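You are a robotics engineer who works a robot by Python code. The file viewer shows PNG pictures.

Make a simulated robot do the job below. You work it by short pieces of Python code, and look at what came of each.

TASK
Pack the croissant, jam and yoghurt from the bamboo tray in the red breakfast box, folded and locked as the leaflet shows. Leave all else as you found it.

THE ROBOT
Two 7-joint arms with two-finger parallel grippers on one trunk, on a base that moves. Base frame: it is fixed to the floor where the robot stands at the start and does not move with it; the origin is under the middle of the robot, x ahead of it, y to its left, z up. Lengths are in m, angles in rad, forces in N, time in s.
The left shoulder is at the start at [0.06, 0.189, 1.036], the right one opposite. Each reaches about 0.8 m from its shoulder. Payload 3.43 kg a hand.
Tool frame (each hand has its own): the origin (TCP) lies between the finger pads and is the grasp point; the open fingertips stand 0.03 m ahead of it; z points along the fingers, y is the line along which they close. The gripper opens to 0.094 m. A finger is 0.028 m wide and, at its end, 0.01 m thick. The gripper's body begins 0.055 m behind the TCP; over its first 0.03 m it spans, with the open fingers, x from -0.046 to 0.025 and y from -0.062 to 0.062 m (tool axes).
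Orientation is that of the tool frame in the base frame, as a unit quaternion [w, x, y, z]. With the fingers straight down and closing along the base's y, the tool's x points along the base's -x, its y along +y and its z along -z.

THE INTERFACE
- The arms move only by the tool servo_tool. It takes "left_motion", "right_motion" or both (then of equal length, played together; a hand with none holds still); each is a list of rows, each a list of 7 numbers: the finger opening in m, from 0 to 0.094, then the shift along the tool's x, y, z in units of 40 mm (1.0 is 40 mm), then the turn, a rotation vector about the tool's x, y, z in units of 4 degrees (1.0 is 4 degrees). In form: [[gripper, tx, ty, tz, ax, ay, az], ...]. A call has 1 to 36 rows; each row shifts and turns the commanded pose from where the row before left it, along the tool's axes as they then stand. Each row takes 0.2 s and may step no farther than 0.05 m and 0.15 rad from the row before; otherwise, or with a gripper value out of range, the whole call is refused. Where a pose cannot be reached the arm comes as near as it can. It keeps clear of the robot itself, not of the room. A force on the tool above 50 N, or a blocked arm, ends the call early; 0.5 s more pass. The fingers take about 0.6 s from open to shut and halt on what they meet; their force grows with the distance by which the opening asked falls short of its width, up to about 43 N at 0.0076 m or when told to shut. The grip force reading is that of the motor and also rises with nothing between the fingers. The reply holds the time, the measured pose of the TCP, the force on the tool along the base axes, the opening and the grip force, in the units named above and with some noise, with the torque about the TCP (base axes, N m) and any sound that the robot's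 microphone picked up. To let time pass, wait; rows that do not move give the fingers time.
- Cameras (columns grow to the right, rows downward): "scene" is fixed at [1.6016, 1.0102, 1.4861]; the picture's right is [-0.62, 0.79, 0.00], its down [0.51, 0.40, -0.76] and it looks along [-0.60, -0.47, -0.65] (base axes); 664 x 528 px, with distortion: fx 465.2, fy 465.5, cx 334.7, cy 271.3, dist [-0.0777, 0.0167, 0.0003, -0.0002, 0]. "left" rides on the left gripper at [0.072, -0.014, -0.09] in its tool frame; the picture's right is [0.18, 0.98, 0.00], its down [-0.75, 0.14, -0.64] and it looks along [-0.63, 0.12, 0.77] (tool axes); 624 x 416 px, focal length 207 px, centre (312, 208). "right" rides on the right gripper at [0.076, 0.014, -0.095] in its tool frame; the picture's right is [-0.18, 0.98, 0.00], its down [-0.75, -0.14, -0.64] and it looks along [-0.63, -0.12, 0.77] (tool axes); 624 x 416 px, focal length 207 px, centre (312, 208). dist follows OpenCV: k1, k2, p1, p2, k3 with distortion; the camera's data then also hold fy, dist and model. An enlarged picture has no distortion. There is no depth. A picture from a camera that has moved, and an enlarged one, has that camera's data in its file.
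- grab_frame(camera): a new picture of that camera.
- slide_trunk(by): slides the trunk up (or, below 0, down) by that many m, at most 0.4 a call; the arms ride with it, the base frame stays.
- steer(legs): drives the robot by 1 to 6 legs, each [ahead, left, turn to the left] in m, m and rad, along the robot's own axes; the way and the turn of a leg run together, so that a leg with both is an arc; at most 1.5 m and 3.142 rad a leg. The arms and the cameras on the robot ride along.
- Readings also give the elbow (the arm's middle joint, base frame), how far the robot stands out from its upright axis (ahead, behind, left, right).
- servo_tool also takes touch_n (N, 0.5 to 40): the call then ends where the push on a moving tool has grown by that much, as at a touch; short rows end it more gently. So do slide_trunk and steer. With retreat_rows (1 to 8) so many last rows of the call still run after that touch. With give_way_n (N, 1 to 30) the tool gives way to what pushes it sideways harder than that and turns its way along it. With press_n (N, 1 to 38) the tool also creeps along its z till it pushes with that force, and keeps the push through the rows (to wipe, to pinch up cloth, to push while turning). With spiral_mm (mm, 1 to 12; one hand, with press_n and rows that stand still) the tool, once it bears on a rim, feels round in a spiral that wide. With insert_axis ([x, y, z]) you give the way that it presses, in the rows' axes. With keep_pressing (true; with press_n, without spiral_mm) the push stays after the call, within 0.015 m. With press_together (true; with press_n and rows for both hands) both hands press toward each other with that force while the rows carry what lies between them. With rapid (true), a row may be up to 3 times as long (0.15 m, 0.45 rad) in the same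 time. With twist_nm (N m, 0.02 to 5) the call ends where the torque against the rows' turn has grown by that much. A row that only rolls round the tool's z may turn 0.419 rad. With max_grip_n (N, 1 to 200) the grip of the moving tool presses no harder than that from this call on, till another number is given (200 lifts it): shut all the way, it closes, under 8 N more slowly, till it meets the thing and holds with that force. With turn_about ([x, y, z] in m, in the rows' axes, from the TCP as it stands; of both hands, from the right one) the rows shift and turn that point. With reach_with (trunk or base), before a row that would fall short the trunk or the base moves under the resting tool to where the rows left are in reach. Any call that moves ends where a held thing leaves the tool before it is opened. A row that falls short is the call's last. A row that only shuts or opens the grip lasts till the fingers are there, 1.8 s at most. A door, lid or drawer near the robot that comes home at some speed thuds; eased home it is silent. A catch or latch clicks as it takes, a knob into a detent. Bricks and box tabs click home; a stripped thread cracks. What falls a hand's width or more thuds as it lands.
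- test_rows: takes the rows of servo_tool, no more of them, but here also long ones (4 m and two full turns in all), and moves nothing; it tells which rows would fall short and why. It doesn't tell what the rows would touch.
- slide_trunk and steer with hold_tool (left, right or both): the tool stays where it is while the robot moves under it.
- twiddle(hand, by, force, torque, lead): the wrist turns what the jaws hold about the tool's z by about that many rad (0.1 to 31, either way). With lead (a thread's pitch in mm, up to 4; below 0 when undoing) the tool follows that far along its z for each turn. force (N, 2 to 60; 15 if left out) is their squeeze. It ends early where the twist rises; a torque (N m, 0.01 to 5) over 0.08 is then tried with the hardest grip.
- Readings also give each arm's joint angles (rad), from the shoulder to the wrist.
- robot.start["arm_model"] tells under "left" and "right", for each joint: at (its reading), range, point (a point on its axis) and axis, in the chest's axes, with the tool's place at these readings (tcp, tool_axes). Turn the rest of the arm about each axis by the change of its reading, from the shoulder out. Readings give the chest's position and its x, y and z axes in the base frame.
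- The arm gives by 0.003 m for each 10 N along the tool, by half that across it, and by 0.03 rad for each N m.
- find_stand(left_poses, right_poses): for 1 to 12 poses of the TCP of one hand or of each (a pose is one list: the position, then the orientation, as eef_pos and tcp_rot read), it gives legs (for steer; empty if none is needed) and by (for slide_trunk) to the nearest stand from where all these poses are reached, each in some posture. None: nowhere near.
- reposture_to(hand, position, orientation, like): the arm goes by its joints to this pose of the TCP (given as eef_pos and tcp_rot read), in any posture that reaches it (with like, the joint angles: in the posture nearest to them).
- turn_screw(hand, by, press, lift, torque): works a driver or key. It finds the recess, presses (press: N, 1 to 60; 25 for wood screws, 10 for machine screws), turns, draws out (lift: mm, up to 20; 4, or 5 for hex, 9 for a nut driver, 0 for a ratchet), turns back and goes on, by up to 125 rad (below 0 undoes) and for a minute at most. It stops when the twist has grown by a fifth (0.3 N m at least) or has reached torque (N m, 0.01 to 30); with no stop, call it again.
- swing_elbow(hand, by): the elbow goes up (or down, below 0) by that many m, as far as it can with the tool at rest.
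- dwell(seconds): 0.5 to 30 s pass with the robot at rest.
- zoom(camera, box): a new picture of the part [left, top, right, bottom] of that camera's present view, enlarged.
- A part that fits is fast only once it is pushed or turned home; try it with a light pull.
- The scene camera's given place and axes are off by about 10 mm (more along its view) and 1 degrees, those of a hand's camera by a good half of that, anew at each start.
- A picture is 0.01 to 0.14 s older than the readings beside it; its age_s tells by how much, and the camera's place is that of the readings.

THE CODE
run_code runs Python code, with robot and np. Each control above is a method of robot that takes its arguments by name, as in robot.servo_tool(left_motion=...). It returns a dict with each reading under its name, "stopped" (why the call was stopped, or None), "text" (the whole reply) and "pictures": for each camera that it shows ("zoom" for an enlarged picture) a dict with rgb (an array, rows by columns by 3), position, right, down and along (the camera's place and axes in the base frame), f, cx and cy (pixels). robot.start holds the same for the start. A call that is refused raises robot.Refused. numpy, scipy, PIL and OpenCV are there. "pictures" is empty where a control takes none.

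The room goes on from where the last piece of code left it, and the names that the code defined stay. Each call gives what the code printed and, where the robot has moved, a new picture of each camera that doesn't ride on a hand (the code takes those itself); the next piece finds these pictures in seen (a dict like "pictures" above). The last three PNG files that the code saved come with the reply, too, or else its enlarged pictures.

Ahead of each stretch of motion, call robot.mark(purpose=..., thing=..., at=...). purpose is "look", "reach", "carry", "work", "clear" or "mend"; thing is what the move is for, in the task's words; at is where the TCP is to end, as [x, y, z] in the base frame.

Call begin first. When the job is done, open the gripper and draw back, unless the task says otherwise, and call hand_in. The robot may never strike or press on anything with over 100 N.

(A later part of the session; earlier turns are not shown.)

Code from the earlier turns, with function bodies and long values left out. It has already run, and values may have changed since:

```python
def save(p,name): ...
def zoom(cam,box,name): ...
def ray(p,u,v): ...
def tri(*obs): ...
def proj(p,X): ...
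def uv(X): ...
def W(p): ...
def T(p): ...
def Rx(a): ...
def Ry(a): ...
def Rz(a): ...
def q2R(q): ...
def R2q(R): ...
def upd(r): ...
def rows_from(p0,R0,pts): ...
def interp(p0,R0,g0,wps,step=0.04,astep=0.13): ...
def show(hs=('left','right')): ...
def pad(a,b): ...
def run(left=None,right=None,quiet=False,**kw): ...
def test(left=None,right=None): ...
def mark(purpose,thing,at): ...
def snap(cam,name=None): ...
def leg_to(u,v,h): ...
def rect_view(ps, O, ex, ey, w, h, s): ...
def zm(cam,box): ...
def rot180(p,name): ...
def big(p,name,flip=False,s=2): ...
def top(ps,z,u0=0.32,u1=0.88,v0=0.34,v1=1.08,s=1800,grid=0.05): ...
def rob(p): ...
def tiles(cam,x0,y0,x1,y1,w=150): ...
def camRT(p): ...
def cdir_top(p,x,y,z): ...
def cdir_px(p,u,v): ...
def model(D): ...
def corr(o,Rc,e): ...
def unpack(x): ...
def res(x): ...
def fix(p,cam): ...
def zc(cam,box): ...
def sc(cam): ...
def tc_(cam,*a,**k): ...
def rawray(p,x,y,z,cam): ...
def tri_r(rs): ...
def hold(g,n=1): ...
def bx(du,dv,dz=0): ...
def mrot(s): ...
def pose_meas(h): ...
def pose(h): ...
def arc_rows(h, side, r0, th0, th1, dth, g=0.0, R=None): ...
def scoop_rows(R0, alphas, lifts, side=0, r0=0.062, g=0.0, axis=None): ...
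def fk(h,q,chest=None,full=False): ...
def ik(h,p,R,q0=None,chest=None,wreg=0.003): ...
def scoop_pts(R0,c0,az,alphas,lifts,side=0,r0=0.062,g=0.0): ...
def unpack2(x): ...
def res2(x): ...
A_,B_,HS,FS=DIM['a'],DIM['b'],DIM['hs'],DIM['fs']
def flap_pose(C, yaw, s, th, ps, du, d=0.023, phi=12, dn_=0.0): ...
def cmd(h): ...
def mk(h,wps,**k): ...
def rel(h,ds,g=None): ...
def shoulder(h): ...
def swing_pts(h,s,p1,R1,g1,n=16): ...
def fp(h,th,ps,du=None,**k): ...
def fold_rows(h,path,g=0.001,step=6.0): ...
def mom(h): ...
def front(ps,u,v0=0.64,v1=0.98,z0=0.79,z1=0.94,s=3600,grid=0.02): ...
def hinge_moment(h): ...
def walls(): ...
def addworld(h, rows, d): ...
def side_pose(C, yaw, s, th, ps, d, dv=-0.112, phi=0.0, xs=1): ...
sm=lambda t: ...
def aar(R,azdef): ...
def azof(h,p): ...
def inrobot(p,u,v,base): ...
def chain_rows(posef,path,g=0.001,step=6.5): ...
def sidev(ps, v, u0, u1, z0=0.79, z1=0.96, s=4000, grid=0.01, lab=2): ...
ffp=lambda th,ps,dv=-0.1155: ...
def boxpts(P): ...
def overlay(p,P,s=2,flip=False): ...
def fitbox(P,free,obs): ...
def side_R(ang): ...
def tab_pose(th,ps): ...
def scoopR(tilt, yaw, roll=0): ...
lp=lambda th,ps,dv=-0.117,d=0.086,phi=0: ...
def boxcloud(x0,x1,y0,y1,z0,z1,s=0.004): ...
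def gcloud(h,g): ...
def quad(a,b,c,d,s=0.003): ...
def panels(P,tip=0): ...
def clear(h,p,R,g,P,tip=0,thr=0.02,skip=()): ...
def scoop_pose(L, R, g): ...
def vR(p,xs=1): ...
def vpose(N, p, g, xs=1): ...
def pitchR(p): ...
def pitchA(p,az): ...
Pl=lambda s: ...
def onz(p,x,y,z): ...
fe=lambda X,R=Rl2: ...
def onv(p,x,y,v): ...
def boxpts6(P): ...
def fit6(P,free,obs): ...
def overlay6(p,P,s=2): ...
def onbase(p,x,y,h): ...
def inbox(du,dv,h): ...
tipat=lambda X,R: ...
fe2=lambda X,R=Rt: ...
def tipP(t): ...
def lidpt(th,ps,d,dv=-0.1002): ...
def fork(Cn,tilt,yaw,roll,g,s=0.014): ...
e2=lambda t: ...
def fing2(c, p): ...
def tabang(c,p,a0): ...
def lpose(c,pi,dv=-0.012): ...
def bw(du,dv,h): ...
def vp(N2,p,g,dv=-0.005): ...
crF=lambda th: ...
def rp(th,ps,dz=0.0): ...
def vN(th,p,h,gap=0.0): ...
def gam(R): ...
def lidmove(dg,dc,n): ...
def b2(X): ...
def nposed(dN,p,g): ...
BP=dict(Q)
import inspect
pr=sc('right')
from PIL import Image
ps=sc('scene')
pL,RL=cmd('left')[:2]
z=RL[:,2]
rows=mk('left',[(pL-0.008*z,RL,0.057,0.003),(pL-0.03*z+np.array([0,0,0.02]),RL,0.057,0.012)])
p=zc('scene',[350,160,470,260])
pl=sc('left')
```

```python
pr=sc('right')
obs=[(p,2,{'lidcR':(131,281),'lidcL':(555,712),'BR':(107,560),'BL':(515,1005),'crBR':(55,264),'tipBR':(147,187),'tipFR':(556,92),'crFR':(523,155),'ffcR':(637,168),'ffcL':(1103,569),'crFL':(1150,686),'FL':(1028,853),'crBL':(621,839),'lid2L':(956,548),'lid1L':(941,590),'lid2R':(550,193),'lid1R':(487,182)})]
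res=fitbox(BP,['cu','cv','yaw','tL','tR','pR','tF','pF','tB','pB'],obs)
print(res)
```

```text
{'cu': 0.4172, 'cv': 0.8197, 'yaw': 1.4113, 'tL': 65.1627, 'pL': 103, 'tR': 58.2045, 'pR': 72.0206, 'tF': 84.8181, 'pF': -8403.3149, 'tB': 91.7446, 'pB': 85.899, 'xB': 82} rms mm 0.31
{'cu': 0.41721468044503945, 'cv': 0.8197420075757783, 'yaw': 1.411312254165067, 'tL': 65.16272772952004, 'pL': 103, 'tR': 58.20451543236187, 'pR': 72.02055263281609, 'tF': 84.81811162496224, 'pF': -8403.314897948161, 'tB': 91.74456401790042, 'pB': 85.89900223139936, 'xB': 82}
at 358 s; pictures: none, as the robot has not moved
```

```python
BP.update({k:res[k] for k in ['cu','cv','yaw','tL','tR','pR','tF','tB','pB']})
yaw=BP['yaw']
def RLp(pitch):
    s,c=np.sin(np.radians(pitch)),np.cos(np.radians(pitch))
    return Rz(yaw)@np.array([[0,c,s],[1,0,0],[0,s,-c]],float)
def RRt(tilt):
    s,c=np.sin(np.radians(tilt)),np.cos(np.radians(tilt))
    z=np.array([0,c,-s]); x=np.array([1.,0,0]); y=np.cross(z,x)
    return Rz(yaw)@np.stack([x,y,z],1)
RL=RLp(28); RR=RRt(28)
print(np.linalg.det(RL),np.linalg.det(RR),RL.round(3),RR.round(3))
eL=np.array([0,-0.011,0.031]); eR=np.array([0,-0.011,0.031])
def Lp(du,dv,h): return bw(du,dv,h)-RL@eL
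def Rp(du,x,h): return bw(du,-B_-x,h)-RR@eR
duL=-0.02; duR=0.025
g=0.002
wl=[(Lp(duL-0.02,-0.07,0.125),RL,0.02),(Lp(duL,-0.118,0.108),RL,g)]
pR0,RR0=cmd('right')[:2]
wr=[(Rp(0.012,0.064,0.075),RRt(14),g),(Rp(duR,0.058,0.044),RR,g)]
rl=mk('left',wl,step=0.025); rr=mk('right',wr,step=0.015)
print(len(rl),len(rr))
n=max(len(rl),len(rr)); rl2=rl+hold(g,n-len(rl)); rr2=rr+hold(g,n-len(rr))
print(test(left=rl2,right=rr2))
for h_,(pp,R_,_) in [('left',wl[0]),('left',wl[1]),('right',wr[0]),('right',wr[1])]:
    print(h_,pp.round(3),clear(h_,pp,R_,g,BP,thr=0.025))
# full tuck test
rl=mk('left',wl+[(Lp(duL,-0.118,0.071),RL,g)],step=0.04); rr=mk('right',wr+[(Rp(duR,0.027,0.058),RR,g)],step=0.04)
n=max(len(rl),len(rr)); print(test(left=rl+hold(g,n-len(rl)),right=rr+hold(g,n-len(rr))))
```

```text
0.9999999999999998 0.9999999999999997 [[-0.025  0.883  0.469]
 [ 1.     0.022  0.012]
 [ 0.     0.469 -0.883]] [[ 1.     0.012 -0.022]
 [ 0.025 -0.469  0.883]
 [ 0.    -0.883 -0.469]]
7 6
every row is in reach
None
left [0.374 0.749 0.959] []
left [0.395 0.701 0.942] [('f+', 'flapR', 0.0165), ('f-', 'flapR', 0.0109)]
right [0.434 0.623 0.881] []
right [0.447 0.63  0.85 ] []
every row is in reach
None
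at 358 s; pictures: scene
```

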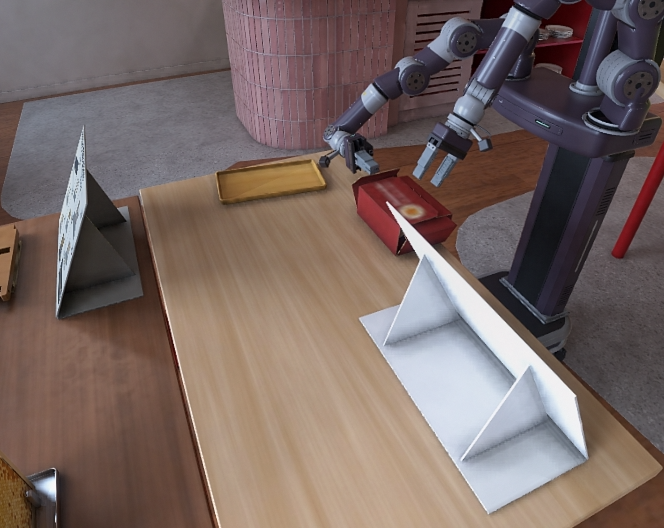

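```python
mark('mend','right side flap of the red breakfast box',wl[1][0])
r=run(left=rl2,right=rr2)
p=zc('scene',[340,140,470,250])
pl=sc('left'); pr=sc('right')
Image.fromarray(p['rgb']).resize((p['rgb'].shape[1]*2,p['rgb'].shape[0]*2),Image.LANCZOS).save('z.png')
Image.fromarray(pl['rgb']).resize((1248,832),Image.LANCZOS).save('l.png')
Image.fromarray(overlay(pr,BP)).save('r.png')
```

```text
left p [0.394  0.6984 0.9416] z [ 0.463  0.016 -0.886] y [0.886 0.022 0.463] F [ 0.1 -0.3  0. ] w 0.0043 gf 0.1 q [-0.62, 0.831, 0.11, 1.651, -1.096, 0.325, 0.091] elb [0.156 0.796 1.336]
right p [0.4474 0.6273 0.8493] z [-0.02   0.884 -0.467] y [ 0.014 -0.467 -0.884] F [-0.4 -0.1  0.1] w 0.0025 gf 0.0 q [0.241, 1.447, 0.48, 0.346, -2.107, -1.445, -0.738] elb [0.229 0.501 1.096]
t 360.4 base [-0.1139  0.7584] -0.003 chest z 1.1631 stopped None
  >> left joints allow a turn about the tool's z of: [3.142, -3.491]
  >> right joints allow a turn about the tool's z of: [3.84, -2.269]
at 360 s; pictures: scene, z.png, l.png, r.png
```

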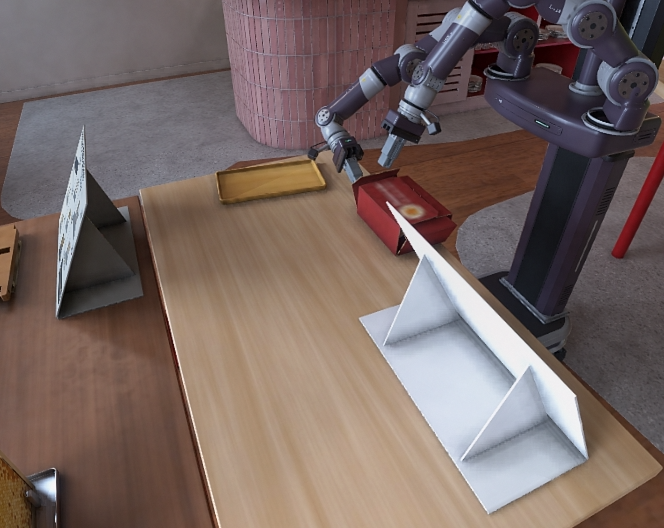

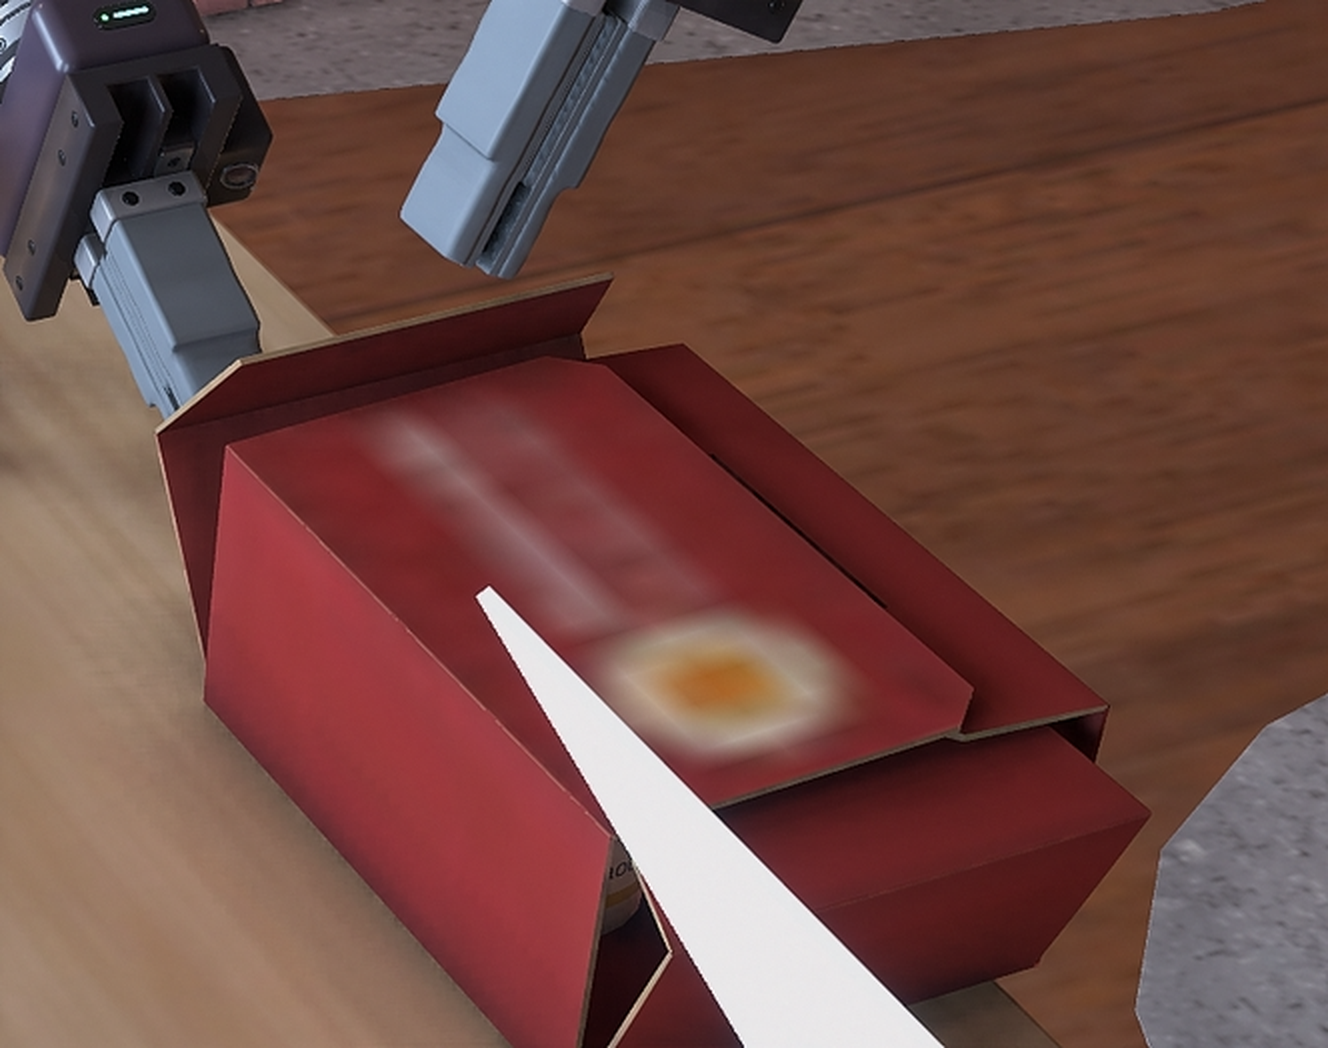

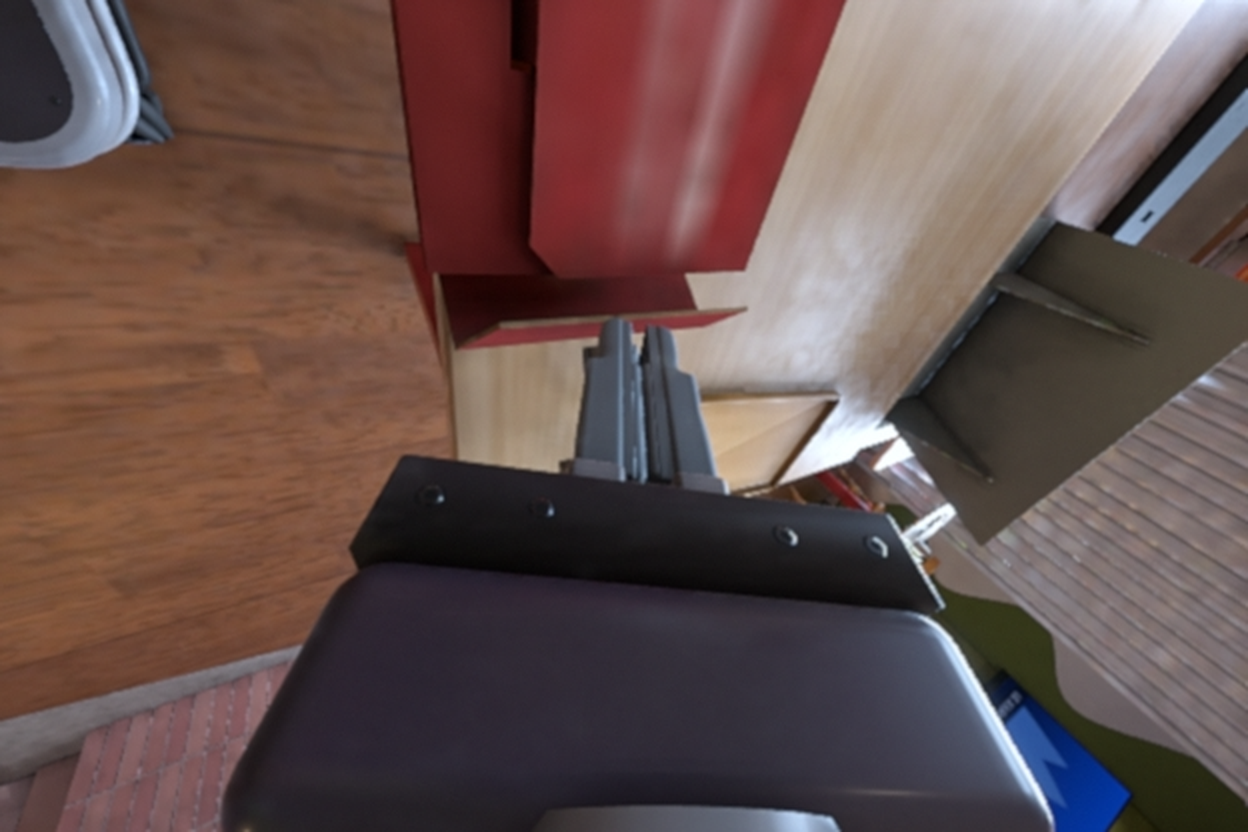

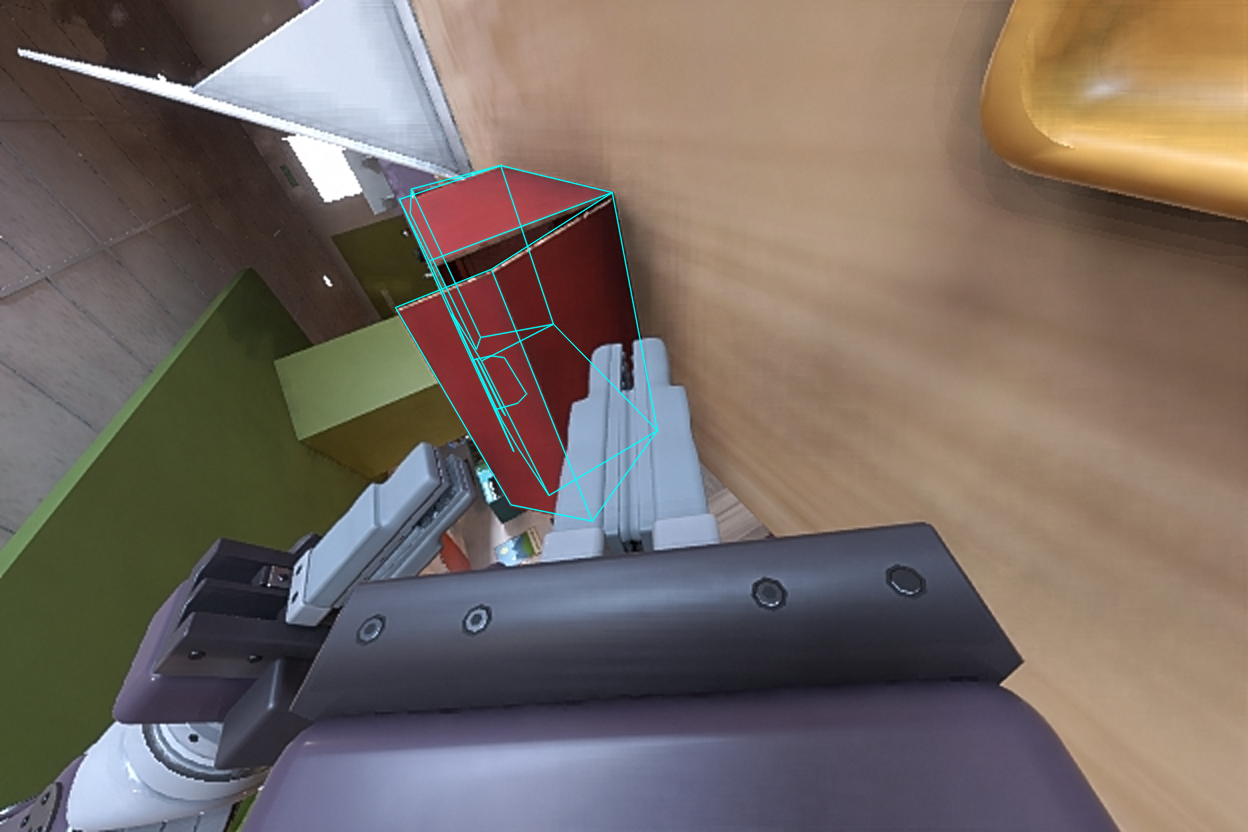

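```python
print(cmd('left')[0],pose('left')[0],cmd('right')[0],pose('right')[0])
tgt=Lp(duL,-0.1175,0.0715)
mark('work','right side flap of the red breakfast box',tgt)
rows=mk('left',[(Lp(duL,-0.1172,0.099),RL,g,0.005),(tgt,RL,g,0.004)])
print(len(rows))
r=run(left=rows,touch_n=8)
p=zc('scene',[340,140,470,250])
pl=sc('left'); pr=sc('right')
Image.fromarray(p['rgb']).resize((p['rgb'].shape[1]*2,p['rgb'].shape[0]*2),Image.LANCZOS).save('z.png')
Image.fromarray(pl['rgb']).resize((1248,832),Image.LANCZOS).save('l.png')
Image.fromarray(pr['rgb']).resize((1248,832),Image.LANCZOS).save('r.png')
def boxc(X):
    d=Rz(-BP['yaw'])@(X-np.array([BP['cu'],BP['cv'],0.8012])); return d
pp,R_=pose('left'); print('left edge',boxc(pp+R_@eL))
```

```text
[0.394  0.6984 0.9416] [0.394  0.6984 0.9416] [0.4474 0.6273 0.8493] [0.4474 0.6273 0.8493]
9
left p [0.3966 0.7028 0.9037] z [ 0.476  0.009 -0.879] y [0.879 0.017 0.476] F [-0.4 -0.2  0.6] w 0.0006 gf 0.1 q [-0.611, 0.852, 0.25, 1.559, -1.344, 0.291, 0.332] elb [0.167 0.791 1.31 ]
t 362.7 base [-0.1138  0.7584] -0.003 chest z 1.1631 stopped None
  >> left joints allow a turn about the tool's z of: [3.316, -3.491]
left edge [-0.0184 -0.1165  0.07  ]
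at 363 s; pictures: scene, z.png, l.png, r.png
```

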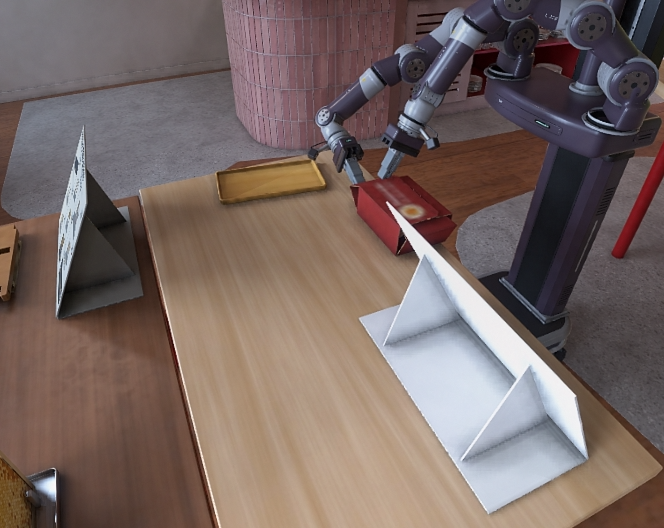

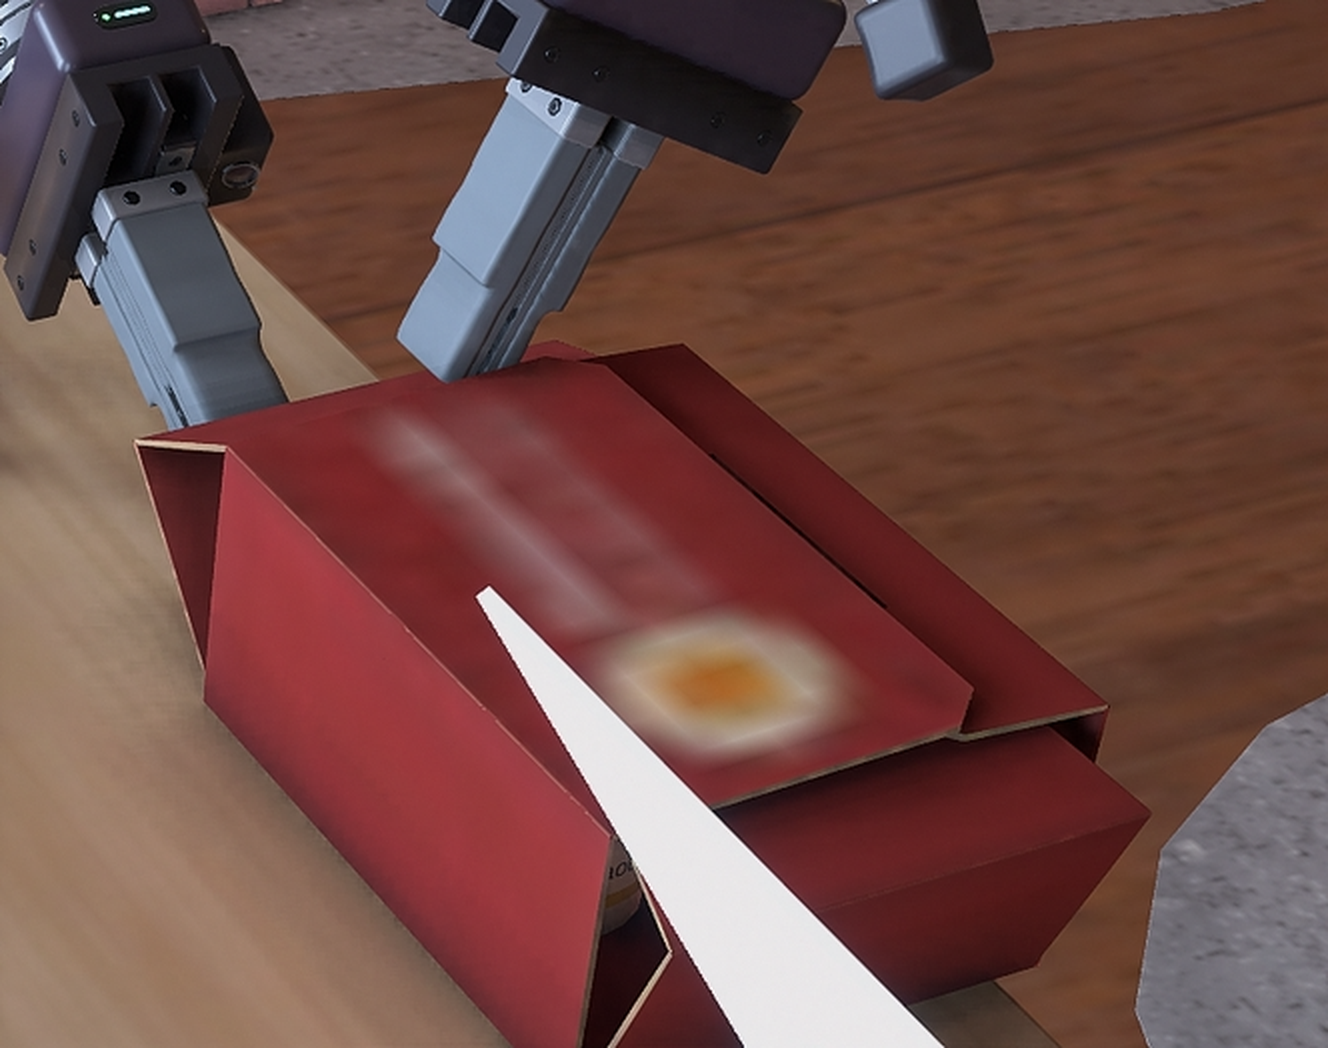

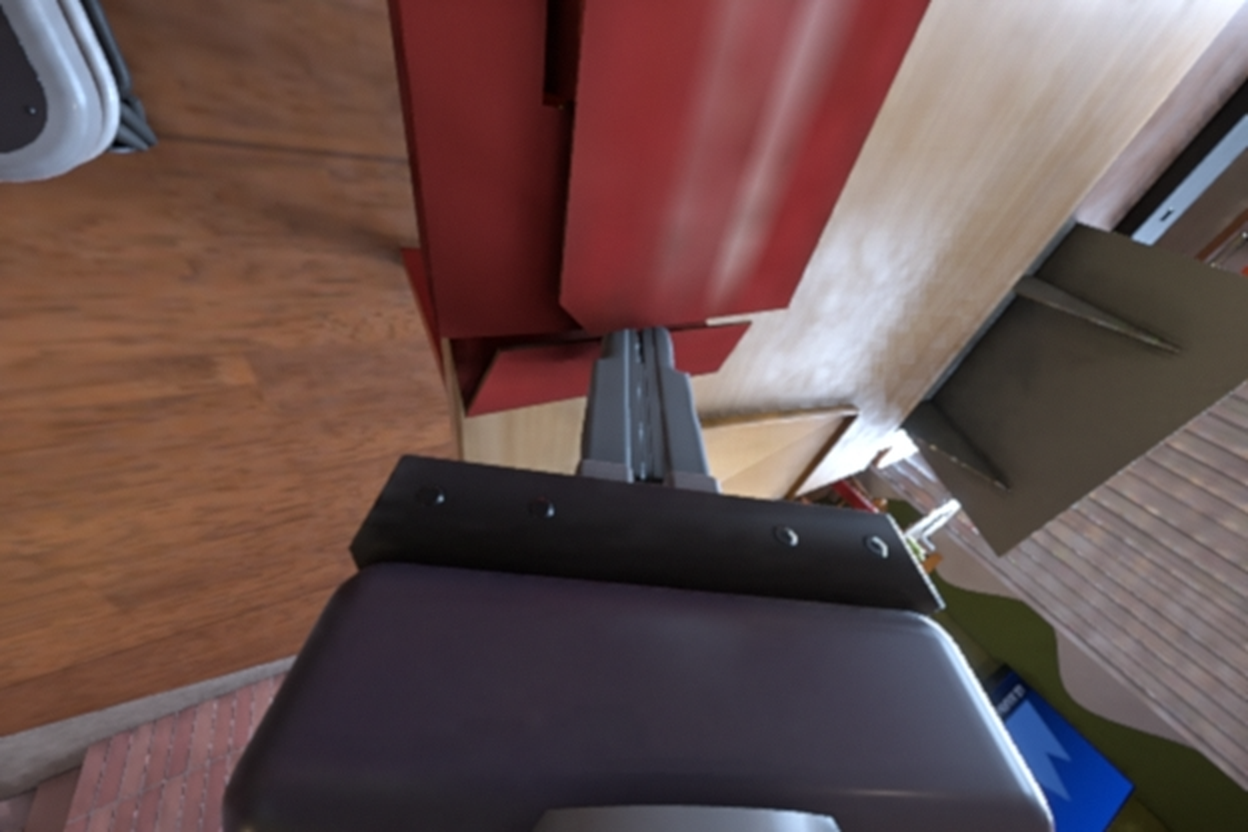

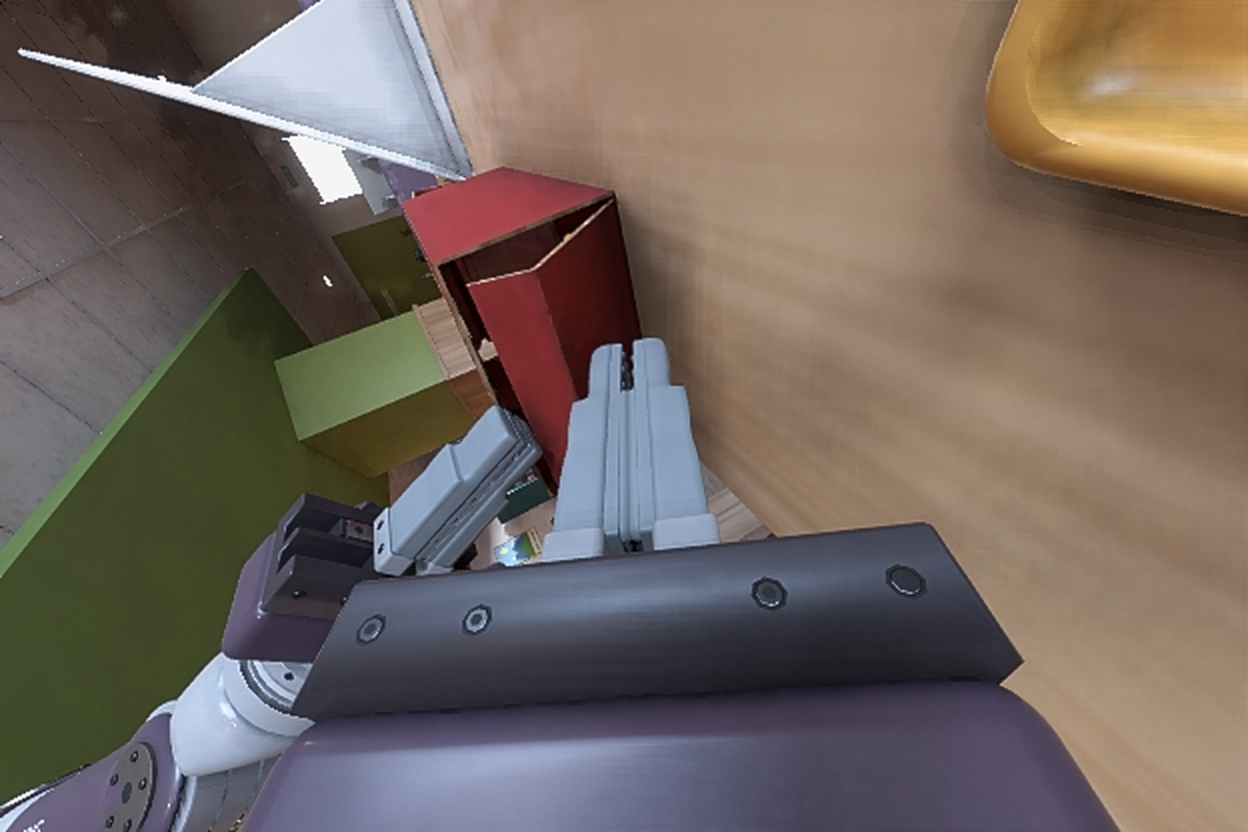

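```python
obs=[(p,2,{'crBR':(136,441)}),(pr,2,{'crBR':(535,269),'tipBR':(467,285)}),(pl,2,{'crFR':(467,416),'tipFR':(497,350),'tipBR':(752,321),'crBR':(718,371)})]
res=fitbox(BP,['tR','pR'],obs)
P2=dict(BP);P2.update(tR=res['tR'],pR=res['pR'])
bp=boxpts(P2)
for k in ['crBR','tipBR','tipFR','ffcR','ff1R','lidcR']: print(k,boxc(bp[k]).round(4))
pp,R_=pose('right'); print('right edge',boxc(pp+R_@eR))
```

```text
{'cu': 0.4172, 'cv': 0.8197, 'yaw': 1.4113, 'tL': 65.1627, 'pL': 103, 'tR': 45.6023, 'pR': 111.9291, 'tF': 84.8181, 'pF': 90.0524, 'tB': 91.7446, 'pB': 85.899, 'xB': 82} rms mm 0.58
crBR [ 0.0678 -0.1528  0.0538]
tipBR [ 0.0582 -0.1115  0.0709]
tipFR [-0.0582 -0.1115  0.0709]
ffcR [-0.0764 -0.1002  0.0778]
ff1R [-0.0327 -0.1002  0.0817]
lidcR [ 0.0669 -0.1002  0.0801]
right edge [ 0.0253 -0.1604  0.0434]
at 363 s; pictures: none, as the robot has not moved
```

```python
def Rarc(th,s=0.064):
    t=np.radians(th); return Rp(duR,s*np.cos(t)+0.001*np.sin(t),s*np.sin(t)-0.001*np.cos(t))
mark('work','right side wall of the red breakfast box',Rarc(67))
rows=mk('right',[(Rarc(46),RR,g,0.005)]+[(Rarc(t),RR,g,0.005) for t in np.arange(49,68,3)])
print(len(rows))
r=run(right=rows,touch_n=5)
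p=zc('scene',[340,140,470,250])
pl=sc('left'); pr=sc('right')
Image.fromarray(p['rgb']).resize((p['rgb'].shape[1]*2,p['rgb'].shape[0]*2),Image.LANCZOS).save('z.png')
Image.fromarray(pl['rgb']).resize((1248,832),Image.LANCZOS).save('l.png')
Image.fromarray(pr['rgb']).resize((1248,832),Image.LANCZOS).save('r.png')
pp,R_=pose('right'); print('right edge',boxc(pp+R_@eR))
```

```text
11
right p [0.4453 0.6633 0.8652] z [-0.024  0.88  -0.474] y [ 0.01  -0.474 -0.88 ] F [-0.3 -0.1 -1.6] w 0.0023 gf 0.0 q [0.173, 1.297, 0.623, 0.379, -2.07, -1.382, -0.731] elb [0.227 0.521 1.116]
t 365.3 base [-0.1139  0.7584] -0.003 chest z 1.162 stopped None
  >> right joints allow a turn about the tool's z of: [3.84, -2.269]
right edge [ 0.0242 -0.1246  0.059 ]
at 365 s; pictures: scene, z.png, l.png, r.png
```

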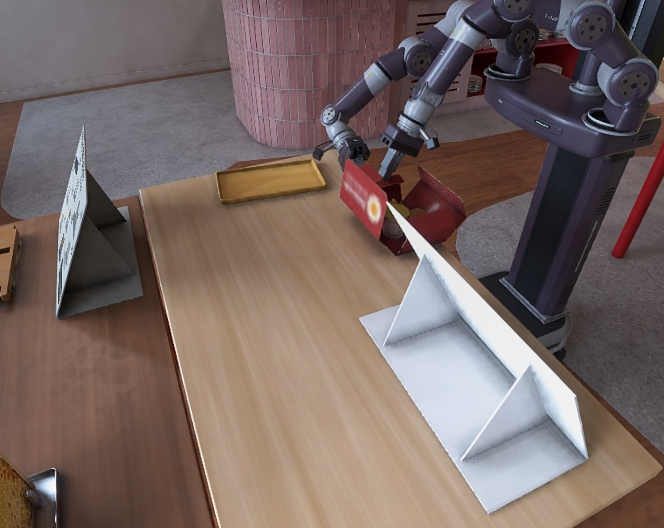

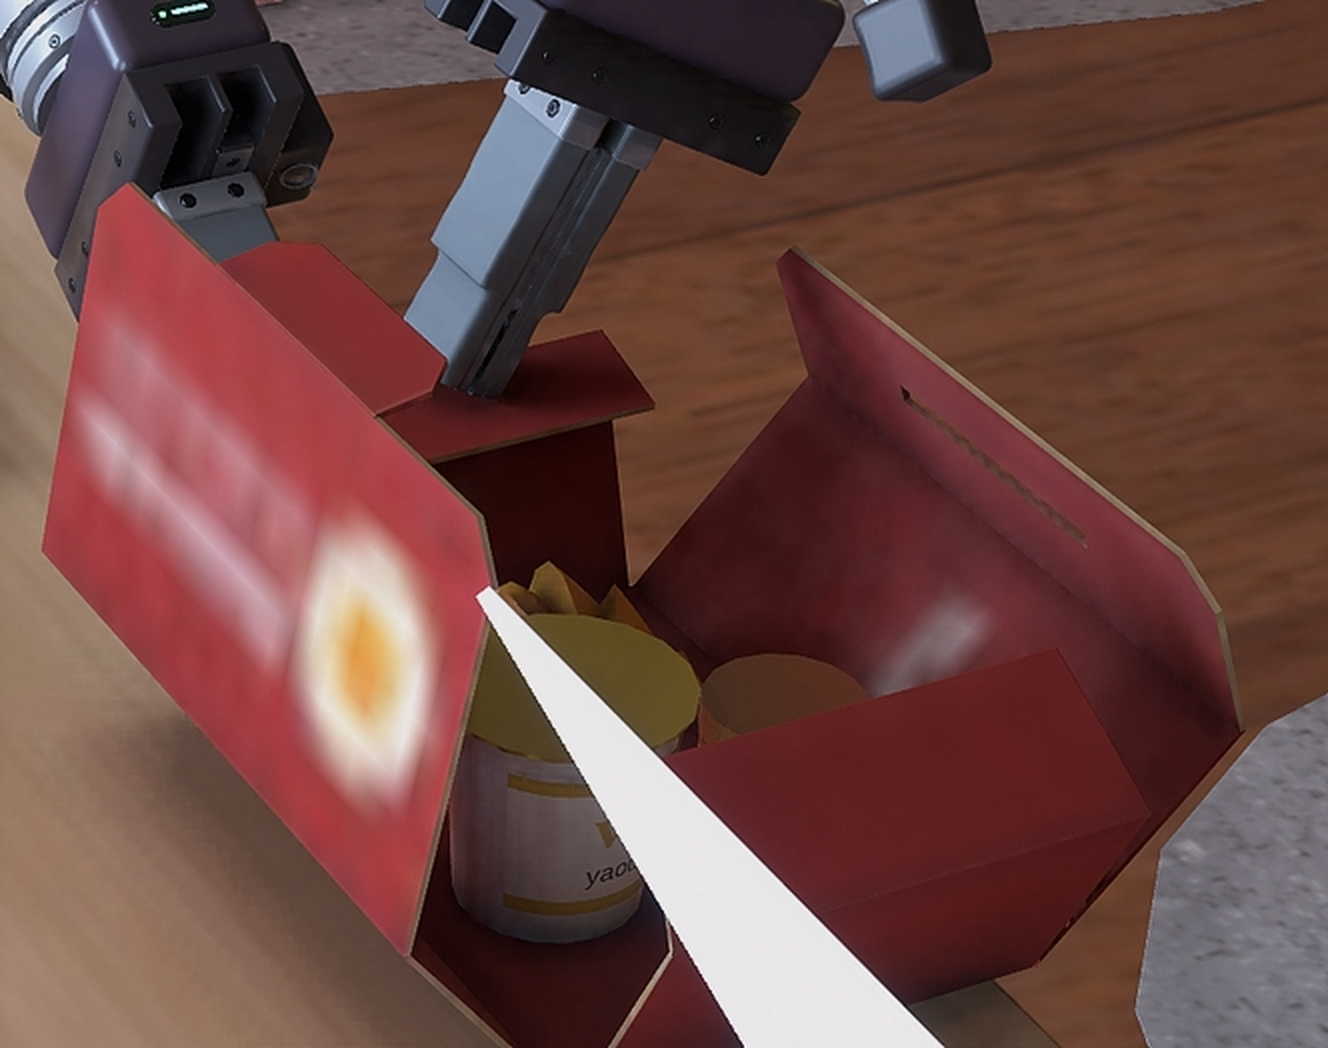

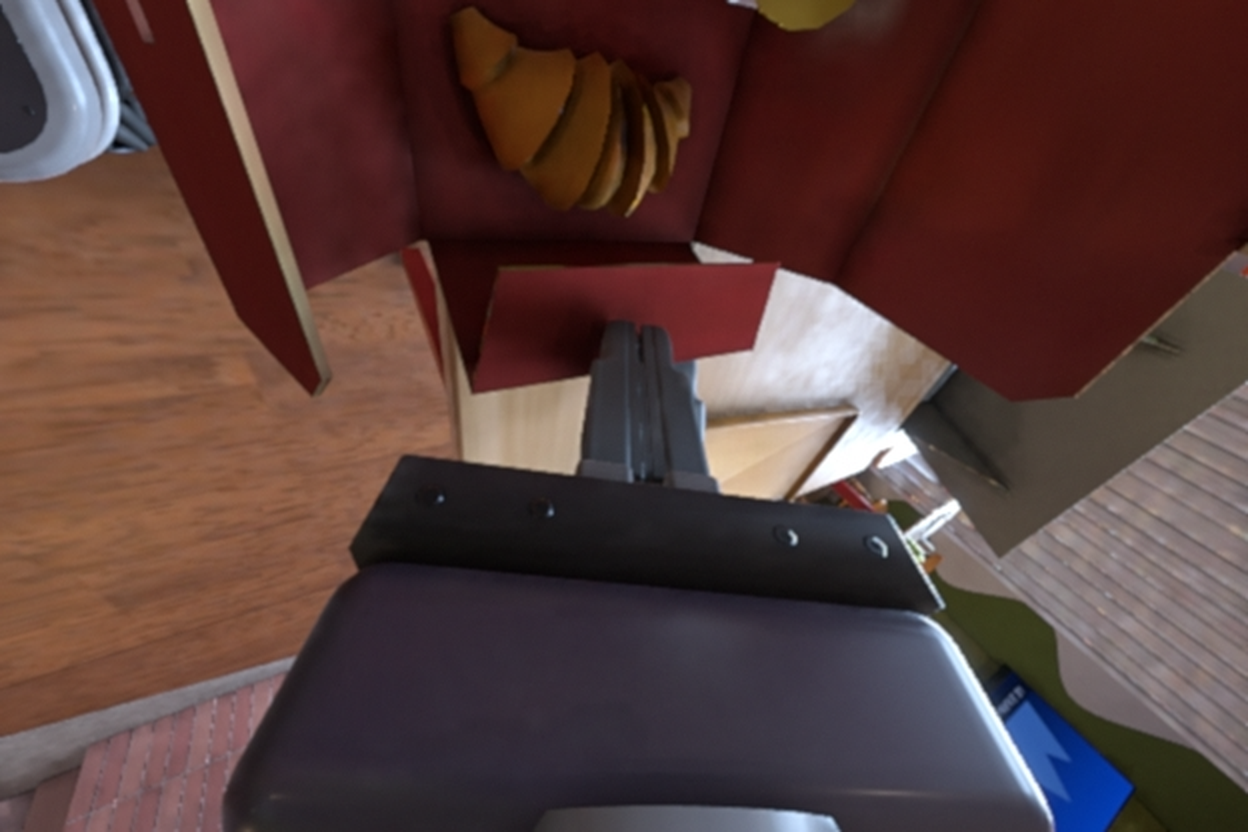

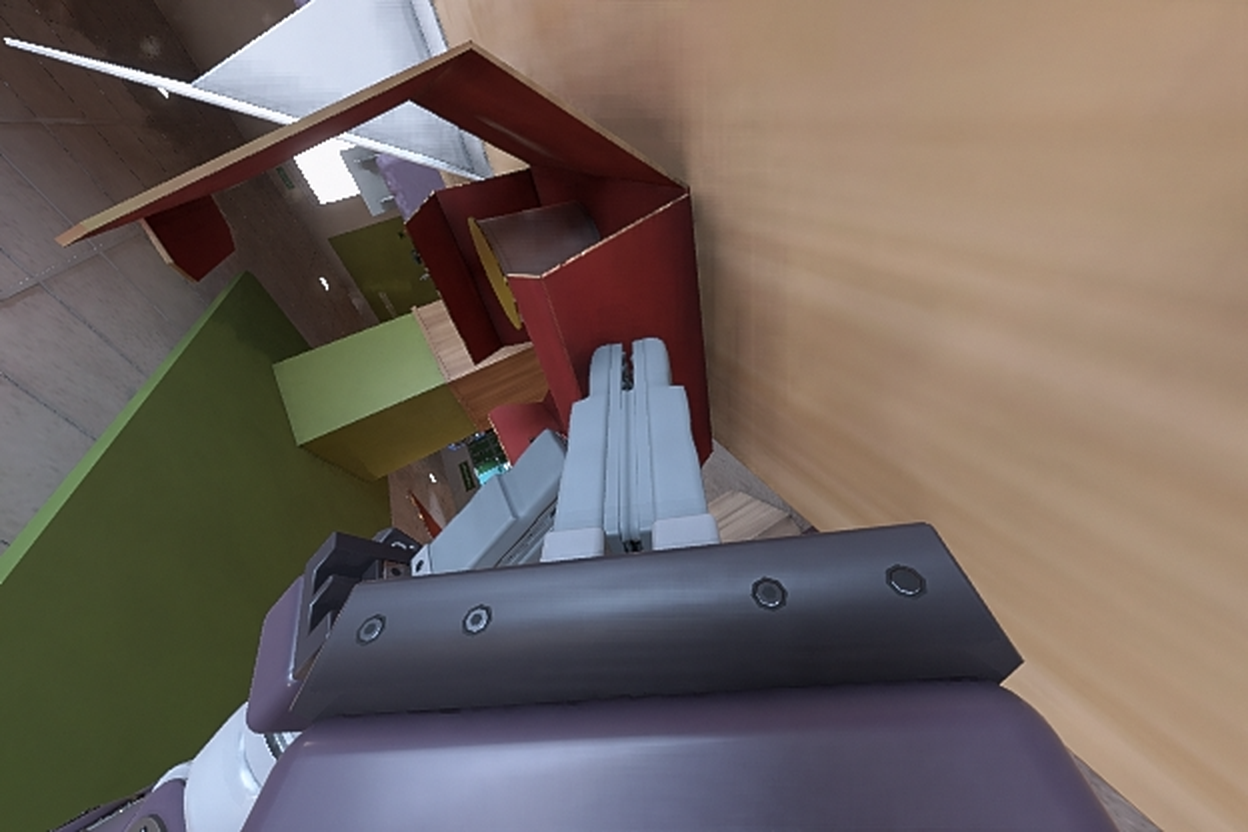

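```python
print(r['text'])
print({k:(v if not hasattr(v,'shape') else v) for k,v in r.items() if k not in ('text','pictures')}.keys())
p1=zc('scene',[335,150,475,262])
Image.fromarray(p1['rgb']).resize((p1['rgb'].shape[1]*2,p1['rgb'].shape[0]*2),Image.LANCZOS).save('z.png')
names=[k for k in globals().keys() if not k.startswith('_')]
print(names)
```

```text
t: 365.3
left_eef_pos: [0.6792, 0.4345, 0.9047]
left_tcp_rot: [0.209, 0.827, 0.506, 0.127]
left_contact_force: [0.2, 1.1, 1.3]
left_moment: [0.04, -0.04, -0.01]
left_width: 0.0006
left_grip_force: 0.1
left_joint angles: [-0.611, 0.848, 0.251, 1.557, -1.333, 0.293, 0.321]
left_elbow: [0.5191, 0.6202, 1.3099]
right_eef_pos: [0.7058, 0.3766, 0.8658]
right_tcp_rot: [-0.499, 0.836, -0.198, 0.118]
right_contact_force: [-0.3, 0.0, -1.6]
right_moment: [-0.02, 0.02, -0.04]
right_width: 0.0023
right_grip_force: 0.0
right_joint angles: [0.173, 1.297, 0.623, 0.379, -2.07, -1.382, -0.731]
right_elbow: [0.4454, 0.3535, 1.1165]
right joints allow a turn about the tool's z of: [3.84, -2.269]
trunk travel left (down, up): [-0.732, 0.258]
robot x, y, heading: [0.2557, 0.723, -0.492]
stands out: [0.672, 0.239, 0.279, 0.334]
chest position: [0.2546, 0.7258, 1.162]
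chest axes: [[0.8825, -0.4703, -0.0025], [0.4703, 0.8825, 0.0009], [0.0018, -0.002, 1.0]]
dict_keys(['stopped', 't', 'left_eef_pos', 'left_tcp_rot', 'left_contact_force', 'left_moment', 'left_width', 'left_grip_force', 'left_joint angles', 'left_elbow', 'right_eef_pos', 'right_tcp_rot', 'right_contact_force', 'right_moment', 'right_width', 'right_grip_force', 'right_joint angles', 'right_elbow', "right joints allow a turn about the tool's z of", 'trunk travel left (down, up)', 'robot x, y, heading', 'stands out', 'chest position', 'chest axes'])
['robot', 'np', 'seen', 'Image', 'json', 'save', 'l', 'r', 'k', 'v', 'z', 'zoom', 'z1', 'z2', 'z3', 'cv2', 'Rot', 'ray', 'onz', 'tri', 'proj', 'S0', 'L0', 'R0', 'Z0', 'zt', 'n', 'p', 'u', 'a', 'b', 'ZT', 'n_', 't_', 'uv', 'nm', 'zz', 'X', 'TH', 'RT', 'W', 'T', 'RD', 'Rx', 'Ry', 'Rz', 'q2R', 'R2q', 'ST', 'upd', 'pose', 'rows_from', 'interp', 'G', 'mk', 'show', 'pad', 'run', 'test', 'mark', 'snap', 'leg_to', 'o', 'd', 'rw', 'tp', 'L1', 'R1', 'rect_view', 'zm', 'ps', 'ey', 'im', 'rot180', 'big', 'c', 'top', 'SZ', 'RZ', 'LZ', 'B', 'hd', 'rob', 'wl', 'wr', 'ml', 'mr', 'L2', 'R2', 'tiles', 'LZ2', 'RZ2', 'FLa', 'FLb', 'FRa', 'FRb', 'least_squares', 'camRT', 'cdir_top', 'cdir_px', 'dn', 'd0', 'model', 'OBS', 'OB', 'MNT', 'h', 'Rc', 'Rt', 'FING', 'CI', 'corr', 'unpack', 'res', 'x0', 'sol', 'E', 'bp', 'D', 'SE', 'fg', 'sd', 'ECAM', 'fix', 'zc', 'sc', 'tc_', 'rawray', 'tri_r', 'Rf', 'Lf', 'Sf', 'ims', 'SC', 'ZB', 'R3', 'P', 'hold', 'BC', 'BY', 'bx', 'gz', 'tg', 'R4', 'L4', 'R', 'rows', 'RY', 'R5', 'R6', 'L6', 'RC', 'R7', 'R8', 'R9', 'L9', 'R10', 'mrot', 'MR', 'pose_meas', 'RB', 'RH', 'pl', 'pr', 'Ra', 'La', 'ax', 'arc_rows', 'F', 'OFF', 'scoop_rows', 'al', 'lf', 'AM', 'fk', 'ik', 'scoop_pts', 'p0', 'al2', 'lf2', 'az', 'pts', 'q', 'g', 'e',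 'b0', 'b1', 'i', 'OB2', 'unpack2', 'res2', 'E2', 'bp2', 'D2', 'fg2', 'PE', 'DIM', 'A_', 'B_', 'HS', 'FS', 'flap_pose', 'Cp', 'ur', 'cz', 's', 'th', 'Q', 'J', 'uu', 'vv', 'cmd', 'rel', 'CB', 'YB', 'shoulder', 'swing_pts', 'MM', 'p1', 'p0_', 'R0_', 'DU', 'SS', 'fp', 'fold_rows', 'mom', 'Ra0', 'front', 'hinge_moment', 'walls', 'path', 'fl', 'fr', 'addworld', 'HF', 'FF', 'HB', 'LL', 'TL', 'side_pose', 'vr', 'C2', 'sm', 'aar', 'azof', 'az0', 'al0', 'ro0', 't', 'rv', 'inrobot', 'rs', 'A3', 'chain_rows', 'ffp', 'sidev', 'boxpts', 'EDG', 'overlay', 'fitbox', 'BP', 'side_R', 'RS', 'RL', 'HBK', 'PT', 'tab_pose', 'lp', 'CRK', 'rowsA', 'rowsB', 'mrB', 'scoopR', 'cands', 'qq', 'inspect', 'time', 'cKDTree', 'boxcloud', 'gcloud', 'quad', 'panels', 'clear', 'scoop_pose', 'ch', 'yaw', 'vR', 'vpose', 'pitchR', 'q1', 'xs', 'pp', 'N', 'q0', 'best', 'pitchA', 'Rl', 'zl', 'tipc', 'Pl', 'Rs', 'L', 'Rr', 'ps_', 'xy', 'Rl2', 'fe', 'onv', 'lidpt', 'fork', 'way', 'ga', 'ti', 'ya', 'w0', 'boxpts6', 'fit6', 'overlay6', 'obs', 'P6', 'M', 'Rb', 'Cb', 'onbase', 'inbox', 'Rh', 'tipat', 'ph', 'Rm', 'w', 'P6b', 'Rd', 'pd', 'yaw1', 'fe2', 'pt', 'pre', 'sco', 'tipP', 'Cn', 'pz', 'Q2', 'DP', 'pb', 'e2', 'cr', 'K', 'fing2', 'tabang', 'pi', 'lpose', 'pa', 'Qc', 'pp_', 'R_', 'g_', 'DV', 'plf', 'bw', 'vp', 'crF', 'sh', 'p_s', 'p_e', 'N0', 'DVP', 'ZH', 'rp', 'hov', 'vN', 'ph0', 'ph1', 'ph2', 'plz', 'pz2', 'seq', 'pe', 'Re', 'ge', 'CT', 'c0', 'gam', 'lidmove', 'b2', 'prz', 'pm', 'Nw', 'pitch0', 'nposed', 'edge', 'F_', 'up', 'f', 'pL', 'RLp', 'RRt', 'RR', 'eL', 'eR', 'Lp', 'Rp', 'duL', 'duR', 'pR0', 'RR0', 'rl', 'rr', 'rl2', 'rr2', 'h_', 'tgt', 'boxc', 'P2', 'Rarc']
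at 365 s; pictures: z.png
```

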